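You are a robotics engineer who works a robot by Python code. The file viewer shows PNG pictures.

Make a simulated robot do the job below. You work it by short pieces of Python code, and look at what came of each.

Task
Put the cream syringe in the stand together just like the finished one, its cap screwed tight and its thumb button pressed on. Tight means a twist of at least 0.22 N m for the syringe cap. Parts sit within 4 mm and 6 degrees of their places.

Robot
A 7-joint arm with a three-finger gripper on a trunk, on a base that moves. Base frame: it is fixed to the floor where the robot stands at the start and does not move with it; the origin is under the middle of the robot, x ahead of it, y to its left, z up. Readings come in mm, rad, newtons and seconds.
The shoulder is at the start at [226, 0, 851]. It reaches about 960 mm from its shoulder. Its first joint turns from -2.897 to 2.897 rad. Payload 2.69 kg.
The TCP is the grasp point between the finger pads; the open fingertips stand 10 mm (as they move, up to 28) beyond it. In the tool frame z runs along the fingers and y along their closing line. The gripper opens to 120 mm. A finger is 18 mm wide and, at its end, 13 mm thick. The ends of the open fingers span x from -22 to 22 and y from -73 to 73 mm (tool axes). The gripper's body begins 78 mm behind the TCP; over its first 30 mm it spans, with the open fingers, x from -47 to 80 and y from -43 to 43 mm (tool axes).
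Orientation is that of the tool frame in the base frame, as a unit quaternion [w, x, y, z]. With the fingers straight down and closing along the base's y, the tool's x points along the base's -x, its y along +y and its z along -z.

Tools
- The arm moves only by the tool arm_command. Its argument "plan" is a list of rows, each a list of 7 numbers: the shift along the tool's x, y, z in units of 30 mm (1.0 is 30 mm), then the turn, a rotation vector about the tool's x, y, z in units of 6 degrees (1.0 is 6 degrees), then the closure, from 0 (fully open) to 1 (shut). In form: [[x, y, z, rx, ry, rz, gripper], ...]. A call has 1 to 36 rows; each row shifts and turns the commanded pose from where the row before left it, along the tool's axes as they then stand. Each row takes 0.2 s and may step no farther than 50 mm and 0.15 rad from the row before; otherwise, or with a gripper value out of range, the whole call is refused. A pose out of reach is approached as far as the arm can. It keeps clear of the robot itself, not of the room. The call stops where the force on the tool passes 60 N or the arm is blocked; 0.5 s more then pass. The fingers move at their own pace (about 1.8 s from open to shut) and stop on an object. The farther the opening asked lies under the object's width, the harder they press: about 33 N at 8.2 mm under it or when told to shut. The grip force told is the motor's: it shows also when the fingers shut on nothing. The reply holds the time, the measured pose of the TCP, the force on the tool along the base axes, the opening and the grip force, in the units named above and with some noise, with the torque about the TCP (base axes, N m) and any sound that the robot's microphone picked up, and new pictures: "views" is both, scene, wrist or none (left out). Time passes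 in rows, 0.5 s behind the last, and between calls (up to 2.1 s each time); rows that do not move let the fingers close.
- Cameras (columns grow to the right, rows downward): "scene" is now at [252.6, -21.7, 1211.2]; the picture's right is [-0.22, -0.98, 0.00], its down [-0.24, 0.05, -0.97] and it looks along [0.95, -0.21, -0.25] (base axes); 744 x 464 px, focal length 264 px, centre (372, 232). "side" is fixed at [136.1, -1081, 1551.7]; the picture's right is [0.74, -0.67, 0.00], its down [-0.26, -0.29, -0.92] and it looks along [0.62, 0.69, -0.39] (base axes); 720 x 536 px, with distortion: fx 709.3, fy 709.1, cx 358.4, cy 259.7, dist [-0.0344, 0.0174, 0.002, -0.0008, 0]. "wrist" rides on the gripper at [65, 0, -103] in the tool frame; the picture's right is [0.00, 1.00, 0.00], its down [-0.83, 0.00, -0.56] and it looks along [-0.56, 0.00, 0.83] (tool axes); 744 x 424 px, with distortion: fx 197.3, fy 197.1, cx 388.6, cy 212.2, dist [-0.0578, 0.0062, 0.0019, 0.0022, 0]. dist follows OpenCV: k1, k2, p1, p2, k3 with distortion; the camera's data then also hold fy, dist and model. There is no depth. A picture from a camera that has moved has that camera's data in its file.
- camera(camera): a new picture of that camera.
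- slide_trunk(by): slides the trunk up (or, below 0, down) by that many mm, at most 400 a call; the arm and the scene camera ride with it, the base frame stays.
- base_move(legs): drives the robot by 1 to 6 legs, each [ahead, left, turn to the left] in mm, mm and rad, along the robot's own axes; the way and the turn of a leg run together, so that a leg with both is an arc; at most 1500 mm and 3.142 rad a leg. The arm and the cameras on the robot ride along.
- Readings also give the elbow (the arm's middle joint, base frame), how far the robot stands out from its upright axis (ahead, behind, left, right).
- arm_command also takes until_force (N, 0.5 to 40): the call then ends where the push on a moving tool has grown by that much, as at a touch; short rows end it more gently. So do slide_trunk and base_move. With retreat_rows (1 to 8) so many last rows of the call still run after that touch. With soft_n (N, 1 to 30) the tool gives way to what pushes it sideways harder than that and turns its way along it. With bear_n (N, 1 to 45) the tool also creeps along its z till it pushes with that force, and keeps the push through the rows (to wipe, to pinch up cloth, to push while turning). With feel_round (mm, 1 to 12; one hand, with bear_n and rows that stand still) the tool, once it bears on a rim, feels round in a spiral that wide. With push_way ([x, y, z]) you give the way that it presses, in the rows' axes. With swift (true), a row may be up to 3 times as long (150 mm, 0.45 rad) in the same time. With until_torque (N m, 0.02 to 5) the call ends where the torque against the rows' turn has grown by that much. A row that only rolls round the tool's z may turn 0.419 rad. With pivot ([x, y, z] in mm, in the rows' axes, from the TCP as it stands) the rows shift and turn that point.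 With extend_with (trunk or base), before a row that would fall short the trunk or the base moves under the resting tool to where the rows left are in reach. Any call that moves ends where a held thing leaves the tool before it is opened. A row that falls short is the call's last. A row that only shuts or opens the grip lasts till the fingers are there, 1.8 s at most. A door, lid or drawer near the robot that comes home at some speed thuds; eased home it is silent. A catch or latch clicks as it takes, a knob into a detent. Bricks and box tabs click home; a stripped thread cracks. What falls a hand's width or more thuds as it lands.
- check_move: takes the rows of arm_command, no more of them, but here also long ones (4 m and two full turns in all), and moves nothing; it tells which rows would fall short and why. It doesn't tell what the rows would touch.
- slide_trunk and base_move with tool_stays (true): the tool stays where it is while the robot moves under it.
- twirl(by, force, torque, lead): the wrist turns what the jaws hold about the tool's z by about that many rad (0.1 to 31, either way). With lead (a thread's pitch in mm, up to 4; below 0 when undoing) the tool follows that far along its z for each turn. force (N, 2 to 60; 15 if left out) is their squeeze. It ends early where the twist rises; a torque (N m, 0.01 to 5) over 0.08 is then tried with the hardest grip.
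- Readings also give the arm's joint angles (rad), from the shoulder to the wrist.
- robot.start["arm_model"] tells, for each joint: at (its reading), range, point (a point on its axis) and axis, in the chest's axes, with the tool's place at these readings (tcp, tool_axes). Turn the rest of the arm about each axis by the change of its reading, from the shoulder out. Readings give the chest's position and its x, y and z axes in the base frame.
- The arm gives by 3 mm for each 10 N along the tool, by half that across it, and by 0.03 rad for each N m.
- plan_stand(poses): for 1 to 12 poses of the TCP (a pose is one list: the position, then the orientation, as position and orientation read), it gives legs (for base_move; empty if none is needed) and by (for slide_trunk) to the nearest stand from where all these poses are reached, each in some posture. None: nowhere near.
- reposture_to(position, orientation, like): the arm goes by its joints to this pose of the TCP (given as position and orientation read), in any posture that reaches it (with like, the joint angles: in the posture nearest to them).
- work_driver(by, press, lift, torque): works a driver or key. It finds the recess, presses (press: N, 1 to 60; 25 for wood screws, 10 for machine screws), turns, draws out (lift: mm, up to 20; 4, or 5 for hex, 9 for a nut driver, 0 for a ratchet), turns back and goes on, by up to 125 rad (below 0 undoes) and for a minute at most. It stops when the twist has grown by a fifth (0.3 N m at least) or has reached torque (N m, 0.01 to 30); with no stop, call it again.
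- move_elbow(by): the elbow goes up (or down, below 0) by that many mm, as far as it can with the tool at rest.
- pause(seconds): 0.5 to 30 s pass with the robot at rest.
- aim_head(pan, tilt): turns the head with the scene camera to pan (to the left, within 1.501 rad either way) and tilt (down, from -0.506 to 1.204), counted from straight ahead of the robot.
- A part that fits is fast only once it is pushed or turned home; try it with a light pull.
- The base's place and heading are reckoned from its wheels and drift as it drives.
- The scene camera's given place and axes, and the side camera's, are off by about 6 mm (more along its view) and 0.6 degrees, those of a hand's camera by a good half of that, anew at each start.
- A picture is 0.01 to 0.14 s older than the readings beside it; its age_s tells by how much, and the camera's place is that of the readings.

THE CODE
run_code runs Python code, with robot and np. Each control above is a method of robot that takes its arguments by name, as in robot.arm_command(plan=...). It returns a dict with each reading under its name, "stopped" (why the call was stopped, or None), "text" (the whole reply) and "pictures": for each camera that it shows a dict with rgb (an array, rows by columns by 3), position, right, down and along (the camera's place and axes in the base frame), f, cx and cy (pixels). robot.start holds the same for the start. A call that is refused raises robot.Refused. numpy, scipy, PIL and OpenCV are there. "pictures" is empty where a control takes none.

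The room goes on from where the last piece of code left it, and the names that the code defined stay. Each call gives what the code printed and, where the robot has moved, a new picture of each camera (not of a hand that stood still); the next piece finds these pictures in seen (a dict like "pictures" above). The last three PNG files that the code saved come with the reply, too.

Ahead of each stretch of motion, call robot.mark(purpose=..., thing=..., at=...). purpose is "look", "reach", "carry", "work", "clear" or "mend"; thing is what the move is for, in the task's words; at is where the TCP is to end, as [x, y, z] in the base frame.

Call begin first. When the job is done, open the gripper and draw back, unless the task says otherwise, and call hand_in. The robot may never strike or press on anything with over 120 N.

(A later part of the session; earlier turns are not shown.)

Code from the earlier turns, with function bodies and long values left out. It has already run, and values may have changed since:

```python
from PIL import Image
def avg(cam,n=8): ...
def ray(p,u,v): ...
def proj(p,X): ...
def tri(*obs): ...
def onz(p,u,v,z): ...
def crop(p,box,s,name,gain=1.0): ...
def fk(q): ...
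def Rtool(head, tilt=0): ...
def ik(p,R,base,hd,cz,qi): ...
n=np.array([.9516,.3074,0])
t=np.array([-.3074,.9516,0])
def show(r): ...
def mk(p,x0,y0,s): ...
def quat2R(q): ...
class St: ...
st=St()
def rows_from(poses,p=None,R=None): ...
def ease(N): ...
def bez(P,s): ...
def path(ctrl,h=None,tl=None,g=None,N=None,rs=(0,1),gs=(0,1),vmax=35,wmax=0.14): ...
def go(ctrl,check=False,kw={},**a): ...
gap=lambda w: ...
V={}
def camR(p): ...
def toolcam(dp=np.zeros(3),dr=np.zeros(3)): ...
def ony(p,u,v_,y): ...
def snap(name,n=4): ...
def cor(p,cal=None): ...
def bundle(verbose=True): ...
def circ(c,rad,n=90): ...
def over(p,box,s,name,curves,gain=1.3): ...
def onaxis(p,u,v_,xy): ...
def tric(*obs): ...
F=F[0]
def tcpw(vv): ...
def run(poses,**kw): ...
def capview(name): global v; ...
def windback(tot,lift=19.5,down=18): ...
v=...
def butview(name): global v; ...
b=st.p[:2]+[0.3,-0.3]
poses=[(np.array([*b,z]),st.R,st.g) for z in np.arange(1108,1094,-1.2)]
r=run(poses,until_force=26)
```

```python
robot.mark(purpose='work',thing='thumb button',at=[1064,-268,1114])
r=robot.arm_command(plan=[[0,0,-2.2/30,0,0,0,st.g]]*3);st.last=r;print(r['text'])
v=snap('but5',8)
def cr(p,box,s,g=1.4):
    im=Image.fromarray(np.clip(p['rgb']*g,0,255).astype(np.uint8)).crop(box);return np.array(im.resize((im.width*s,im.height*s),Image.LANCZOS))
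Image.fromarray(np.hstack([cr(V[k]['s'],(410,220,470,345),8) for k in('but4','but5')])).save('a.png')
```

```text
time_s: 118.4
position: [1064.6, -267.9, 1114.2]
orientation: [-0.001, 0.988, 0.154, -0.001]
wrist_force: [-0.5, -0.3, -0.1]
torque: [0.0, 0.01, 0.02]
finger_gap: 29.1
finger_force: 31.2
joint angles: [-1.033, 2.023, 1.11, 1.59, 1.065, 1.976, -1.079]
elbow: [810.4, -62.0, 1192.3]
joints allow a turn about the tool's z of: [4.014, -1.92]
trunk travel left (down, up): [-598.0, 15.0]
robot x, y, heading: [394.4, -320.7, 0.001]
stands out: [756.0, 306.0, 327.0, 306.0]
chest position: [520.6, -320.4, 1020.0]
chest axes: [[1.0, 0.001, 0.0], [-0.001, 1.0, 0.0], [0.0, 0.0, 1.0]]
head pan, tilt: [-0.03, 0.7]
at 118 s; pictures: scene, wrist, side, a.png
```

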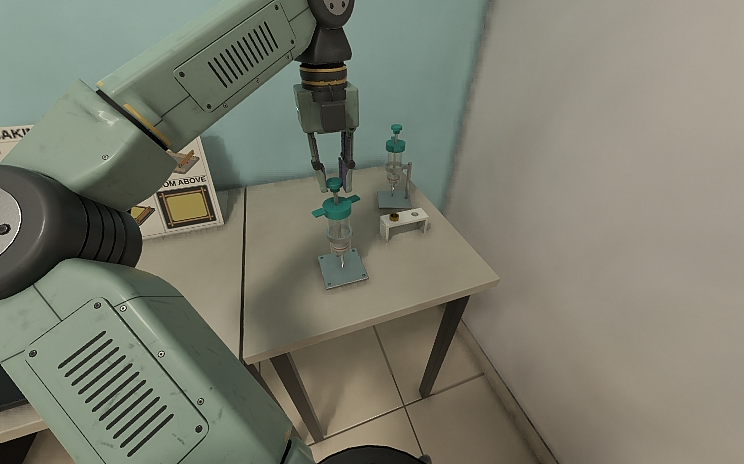

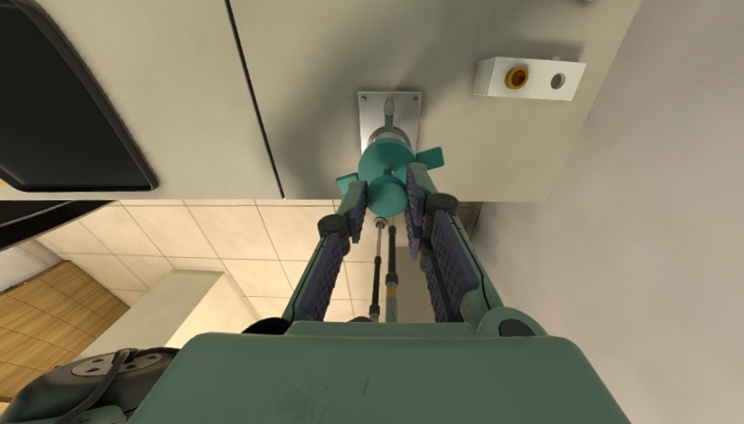

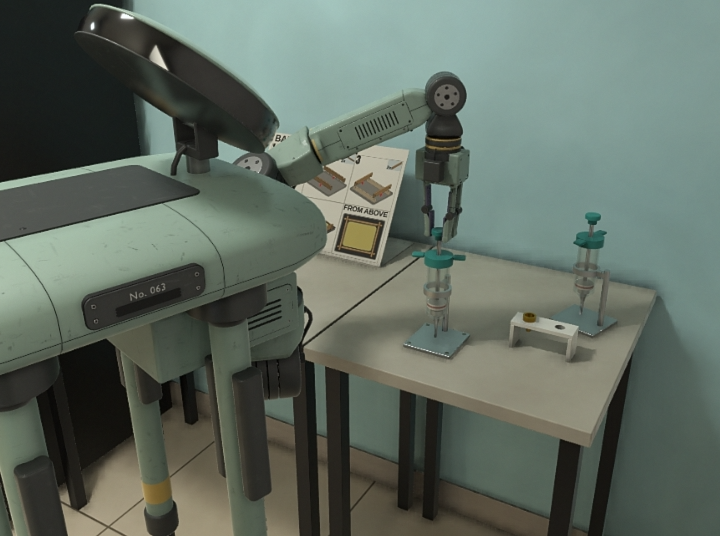

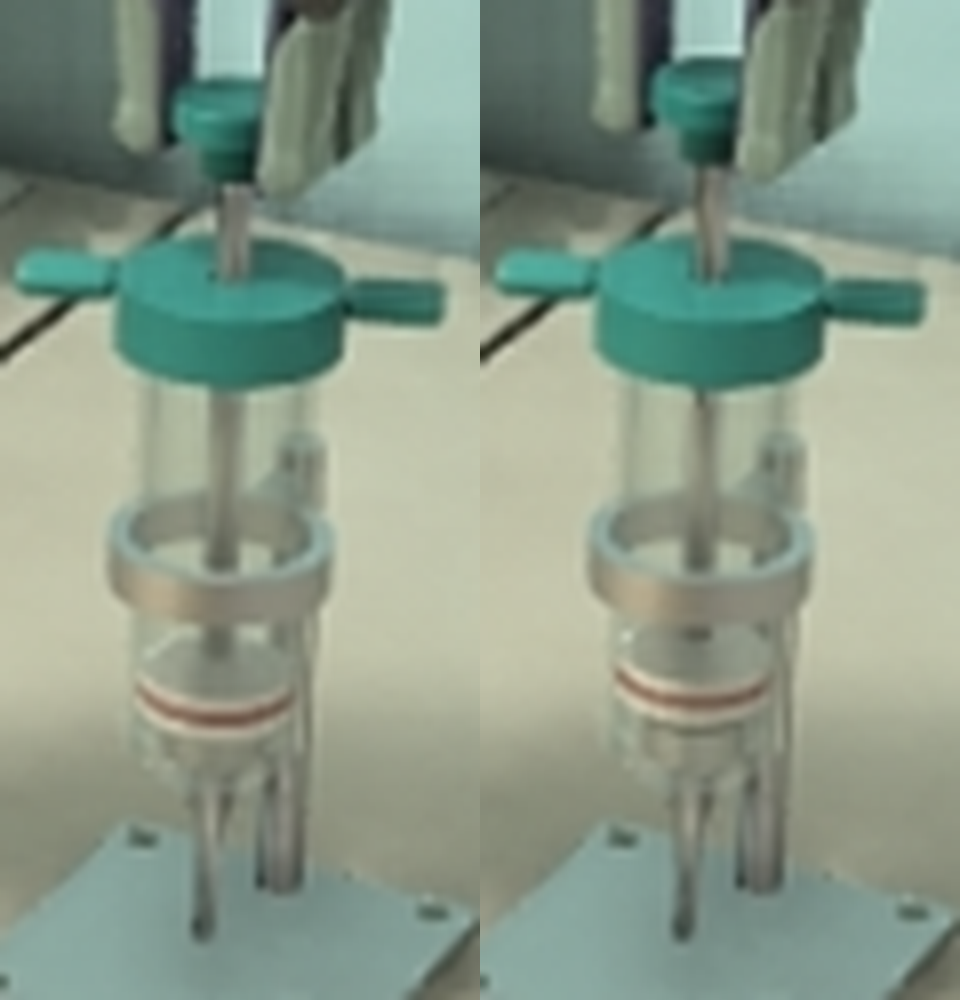

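```python
robot.mark(purpose='work',thing='thumb button',at=[1064,-268,1109])
r=robot.arm_command(plan=[[0,0,2.1/30,0,0,0,st.g]]*3);show(r)
robot.mark(purpose='clear',thing='cream syringe',at=[960,-300,1165])
r=robot.arm_command(plan=[[0,0,0,0,0,0,gap(48)]]);show(r)
st.p=np.array([1063.7,-268.3,1108.]);st.R=Rtool(378);st.g=gap(48)
r=go([[1060,-269.5,1160],[960,-300,1165]],g=0.,vmax=25)
v=snap('end',10)
crop(v['s'],(395,195,630,375),6,'a.png',1.4);crop(v['c'],(300,115,470,295),6,'b.png',1.4)
```

```text
{'stopped': None, 'time_s': 119.3, 'position': [1063.8, -267.5, 1109.0], 'orientation': [-0.001, 0.988, 0.155, 0.0], 'wrist_force': [0.6, -0.2, 4.9], 'torque': [0.05, 0.0, 0.01], 'finger_gap': 29.1, 'finger_force': 31.8, 'joint angles': [-1.037, 2.016, 1.114, 1.604, 1.07, 1.967, -1.084]}
{'stopped': None, 'time_s': 120.5, 'position': [1063.8, -267.4, 1109.3], 'orientation': [-0.001, 0.988, 0.155, -0.001], 'wrist_force': [0.6, 1.1, -0.5], 'torque': [-0.02, 0.0, -0.01], 'finger_gap': 47.7, 'finger_force': 0.0, 'joint angles': [-1.037, 2.018, 1.114, 1.602, 1.068, 1.969, -1.082]}
{'stopped': None, 'time_s': 122.5, 'position': [960.7, -298.2, 1164.4], 'orientation': [-0.002, 0.988, 0.154, 0.001], 'wrist_force': [-0.4, -1.0, 0.4], 'torque': [-0.01, 0.02, 0.01], 'finger_gap': 119.9, 'finger_force': 0.1, 'joint angles': [-1.192, 2.119, 0.892, 1.778, 0.824, 2.005, -1.262]}
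rows 8 err [ 0.7  1.8 -0.6] [ 0.24 -0.08 -0.28]
at 123 s; pictures: scene, wrist, side, a.png, b.png
```

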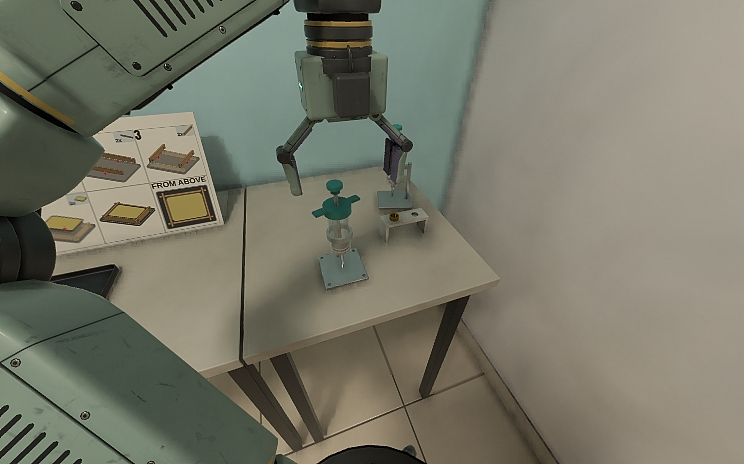

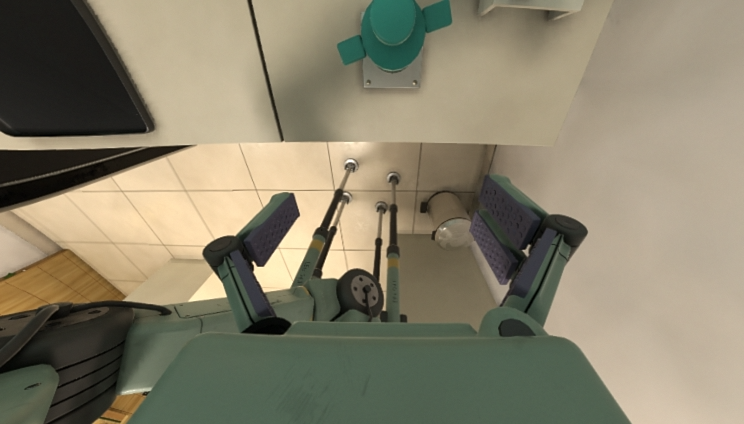

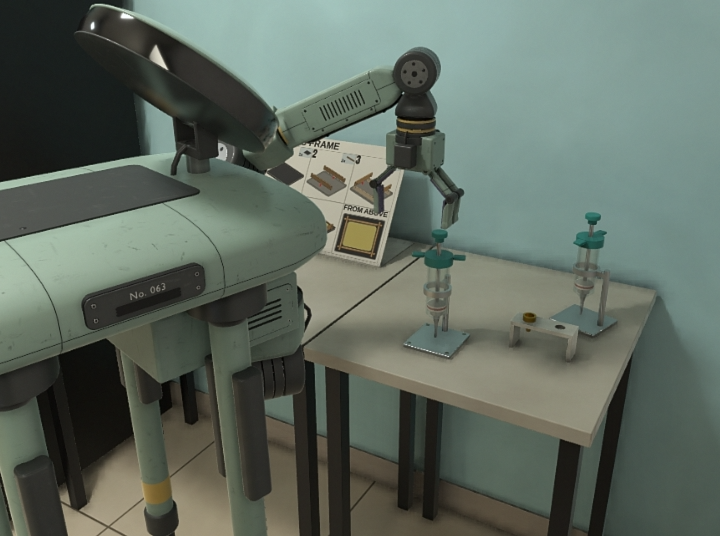

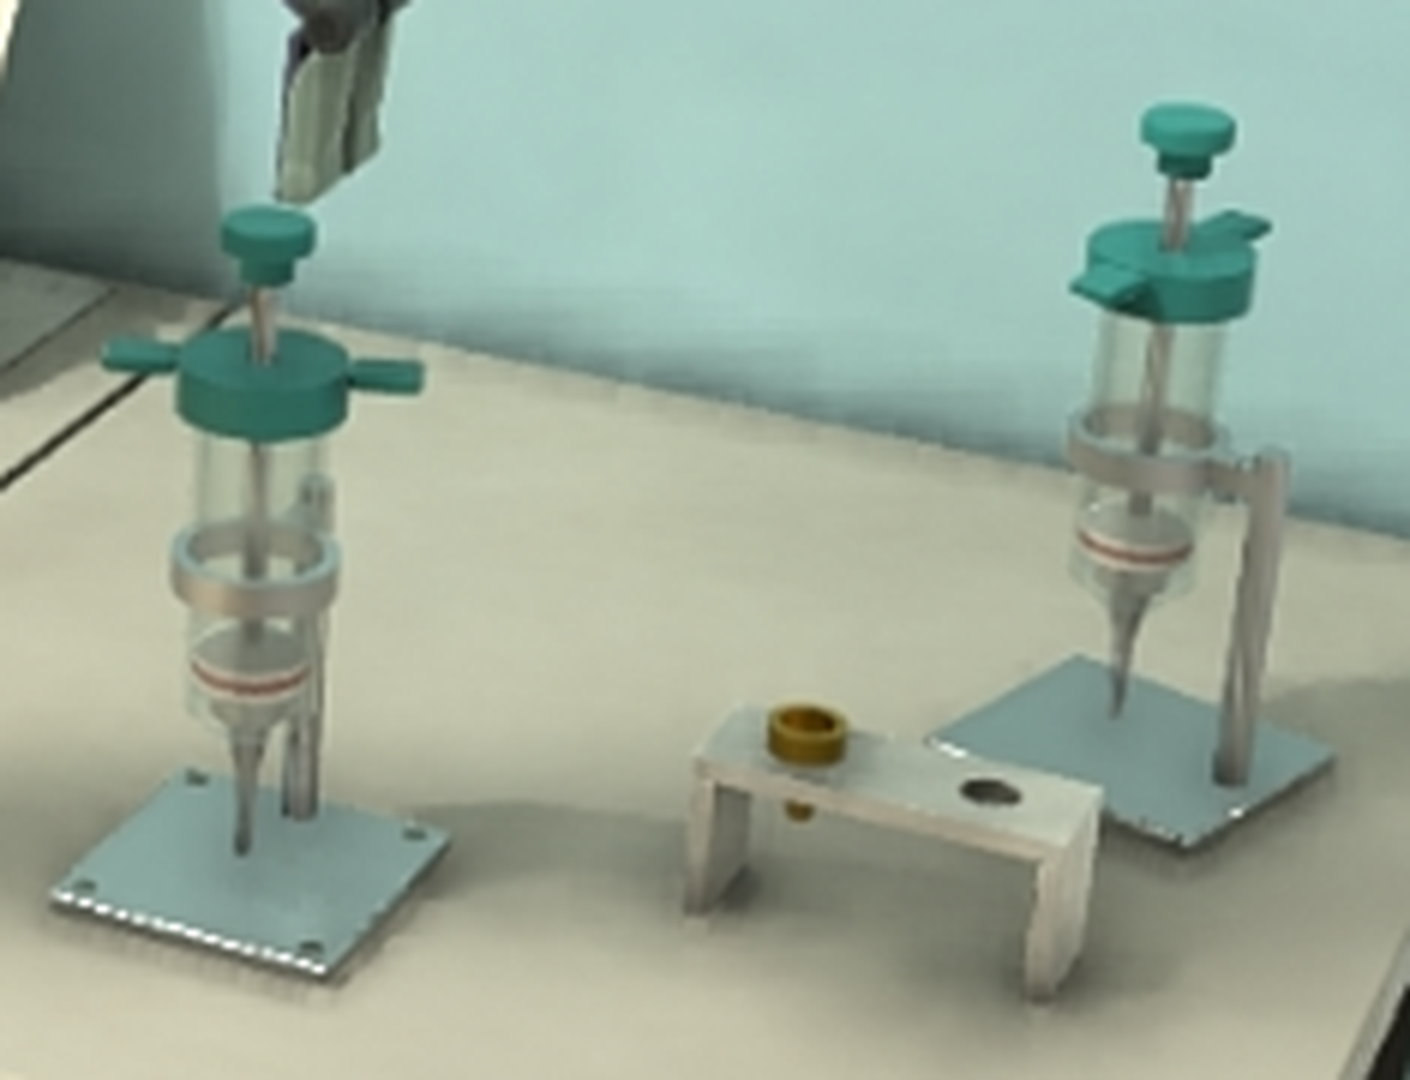

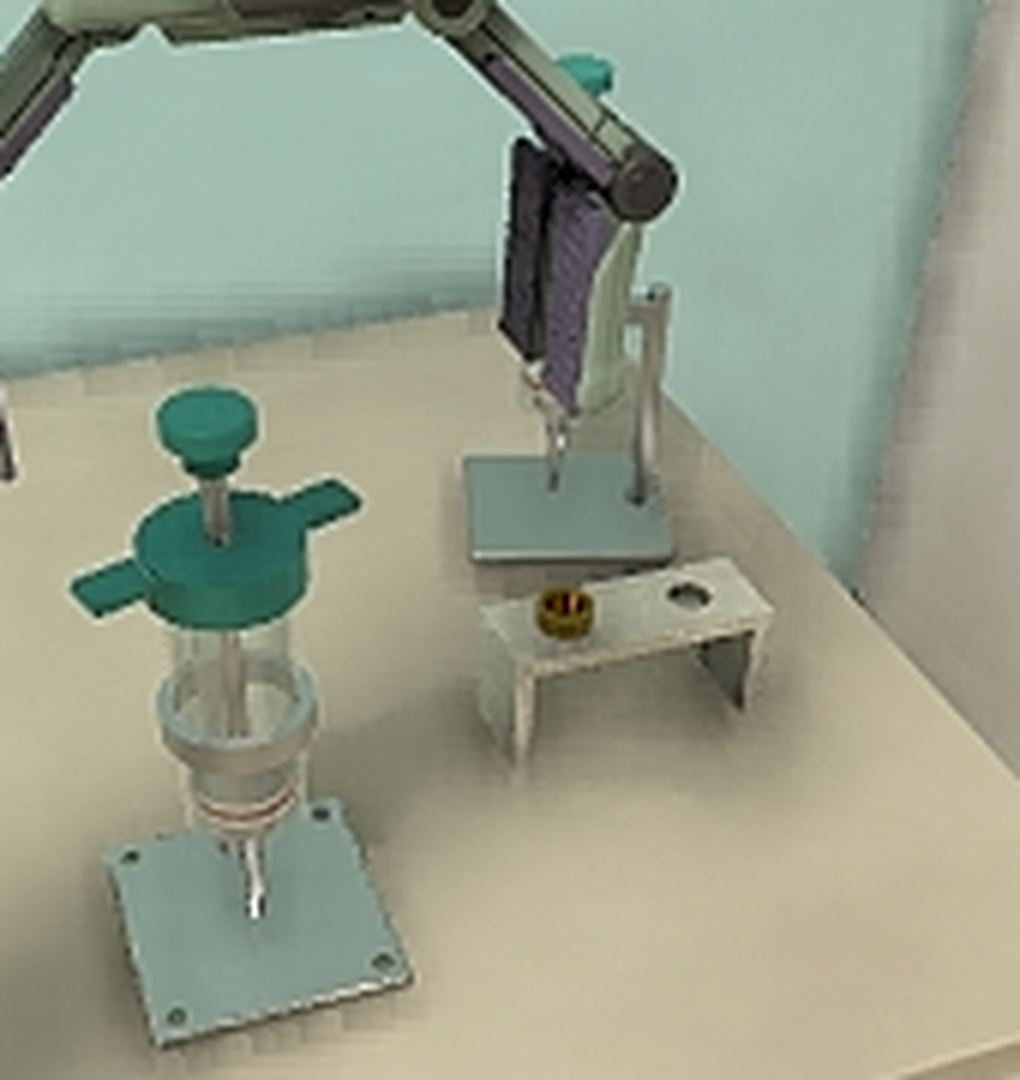

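```python
E=mk(v['s'],395,195,6)
for nm,a,b in [('button',(269,221),(1188,117)),('cap',(263,360),(1174,246)),('ring',(256,552),(1148,436)),('piston',(250,667),(1137,541)),('tip',(242,853),(1114,714))]:
    print(nm,onaxis(*E(*a),[1064.3,-268.3]),onaxis(*E(*b),F[:2]))
```

```text
button [1064.3 -268.3 1095. ] [1360.4 -408.2 1093.8]
cap [1064.2 -268.1 1048.7] [1360.7 -408.7 1048.3]
ring [1064.2 -268.2  982.6] [1360.3 -408.   979.1]
piston [1063.8 -267.8  941.7] [1360.6 -408.6  939.9]
tip [1063.6 -267.5  873.6] [1360.4 -408.3  873.2]
at 123 s; pictures: none, as the robot has not moved
```

Request:
hand_in()

```text
Handed in.
```

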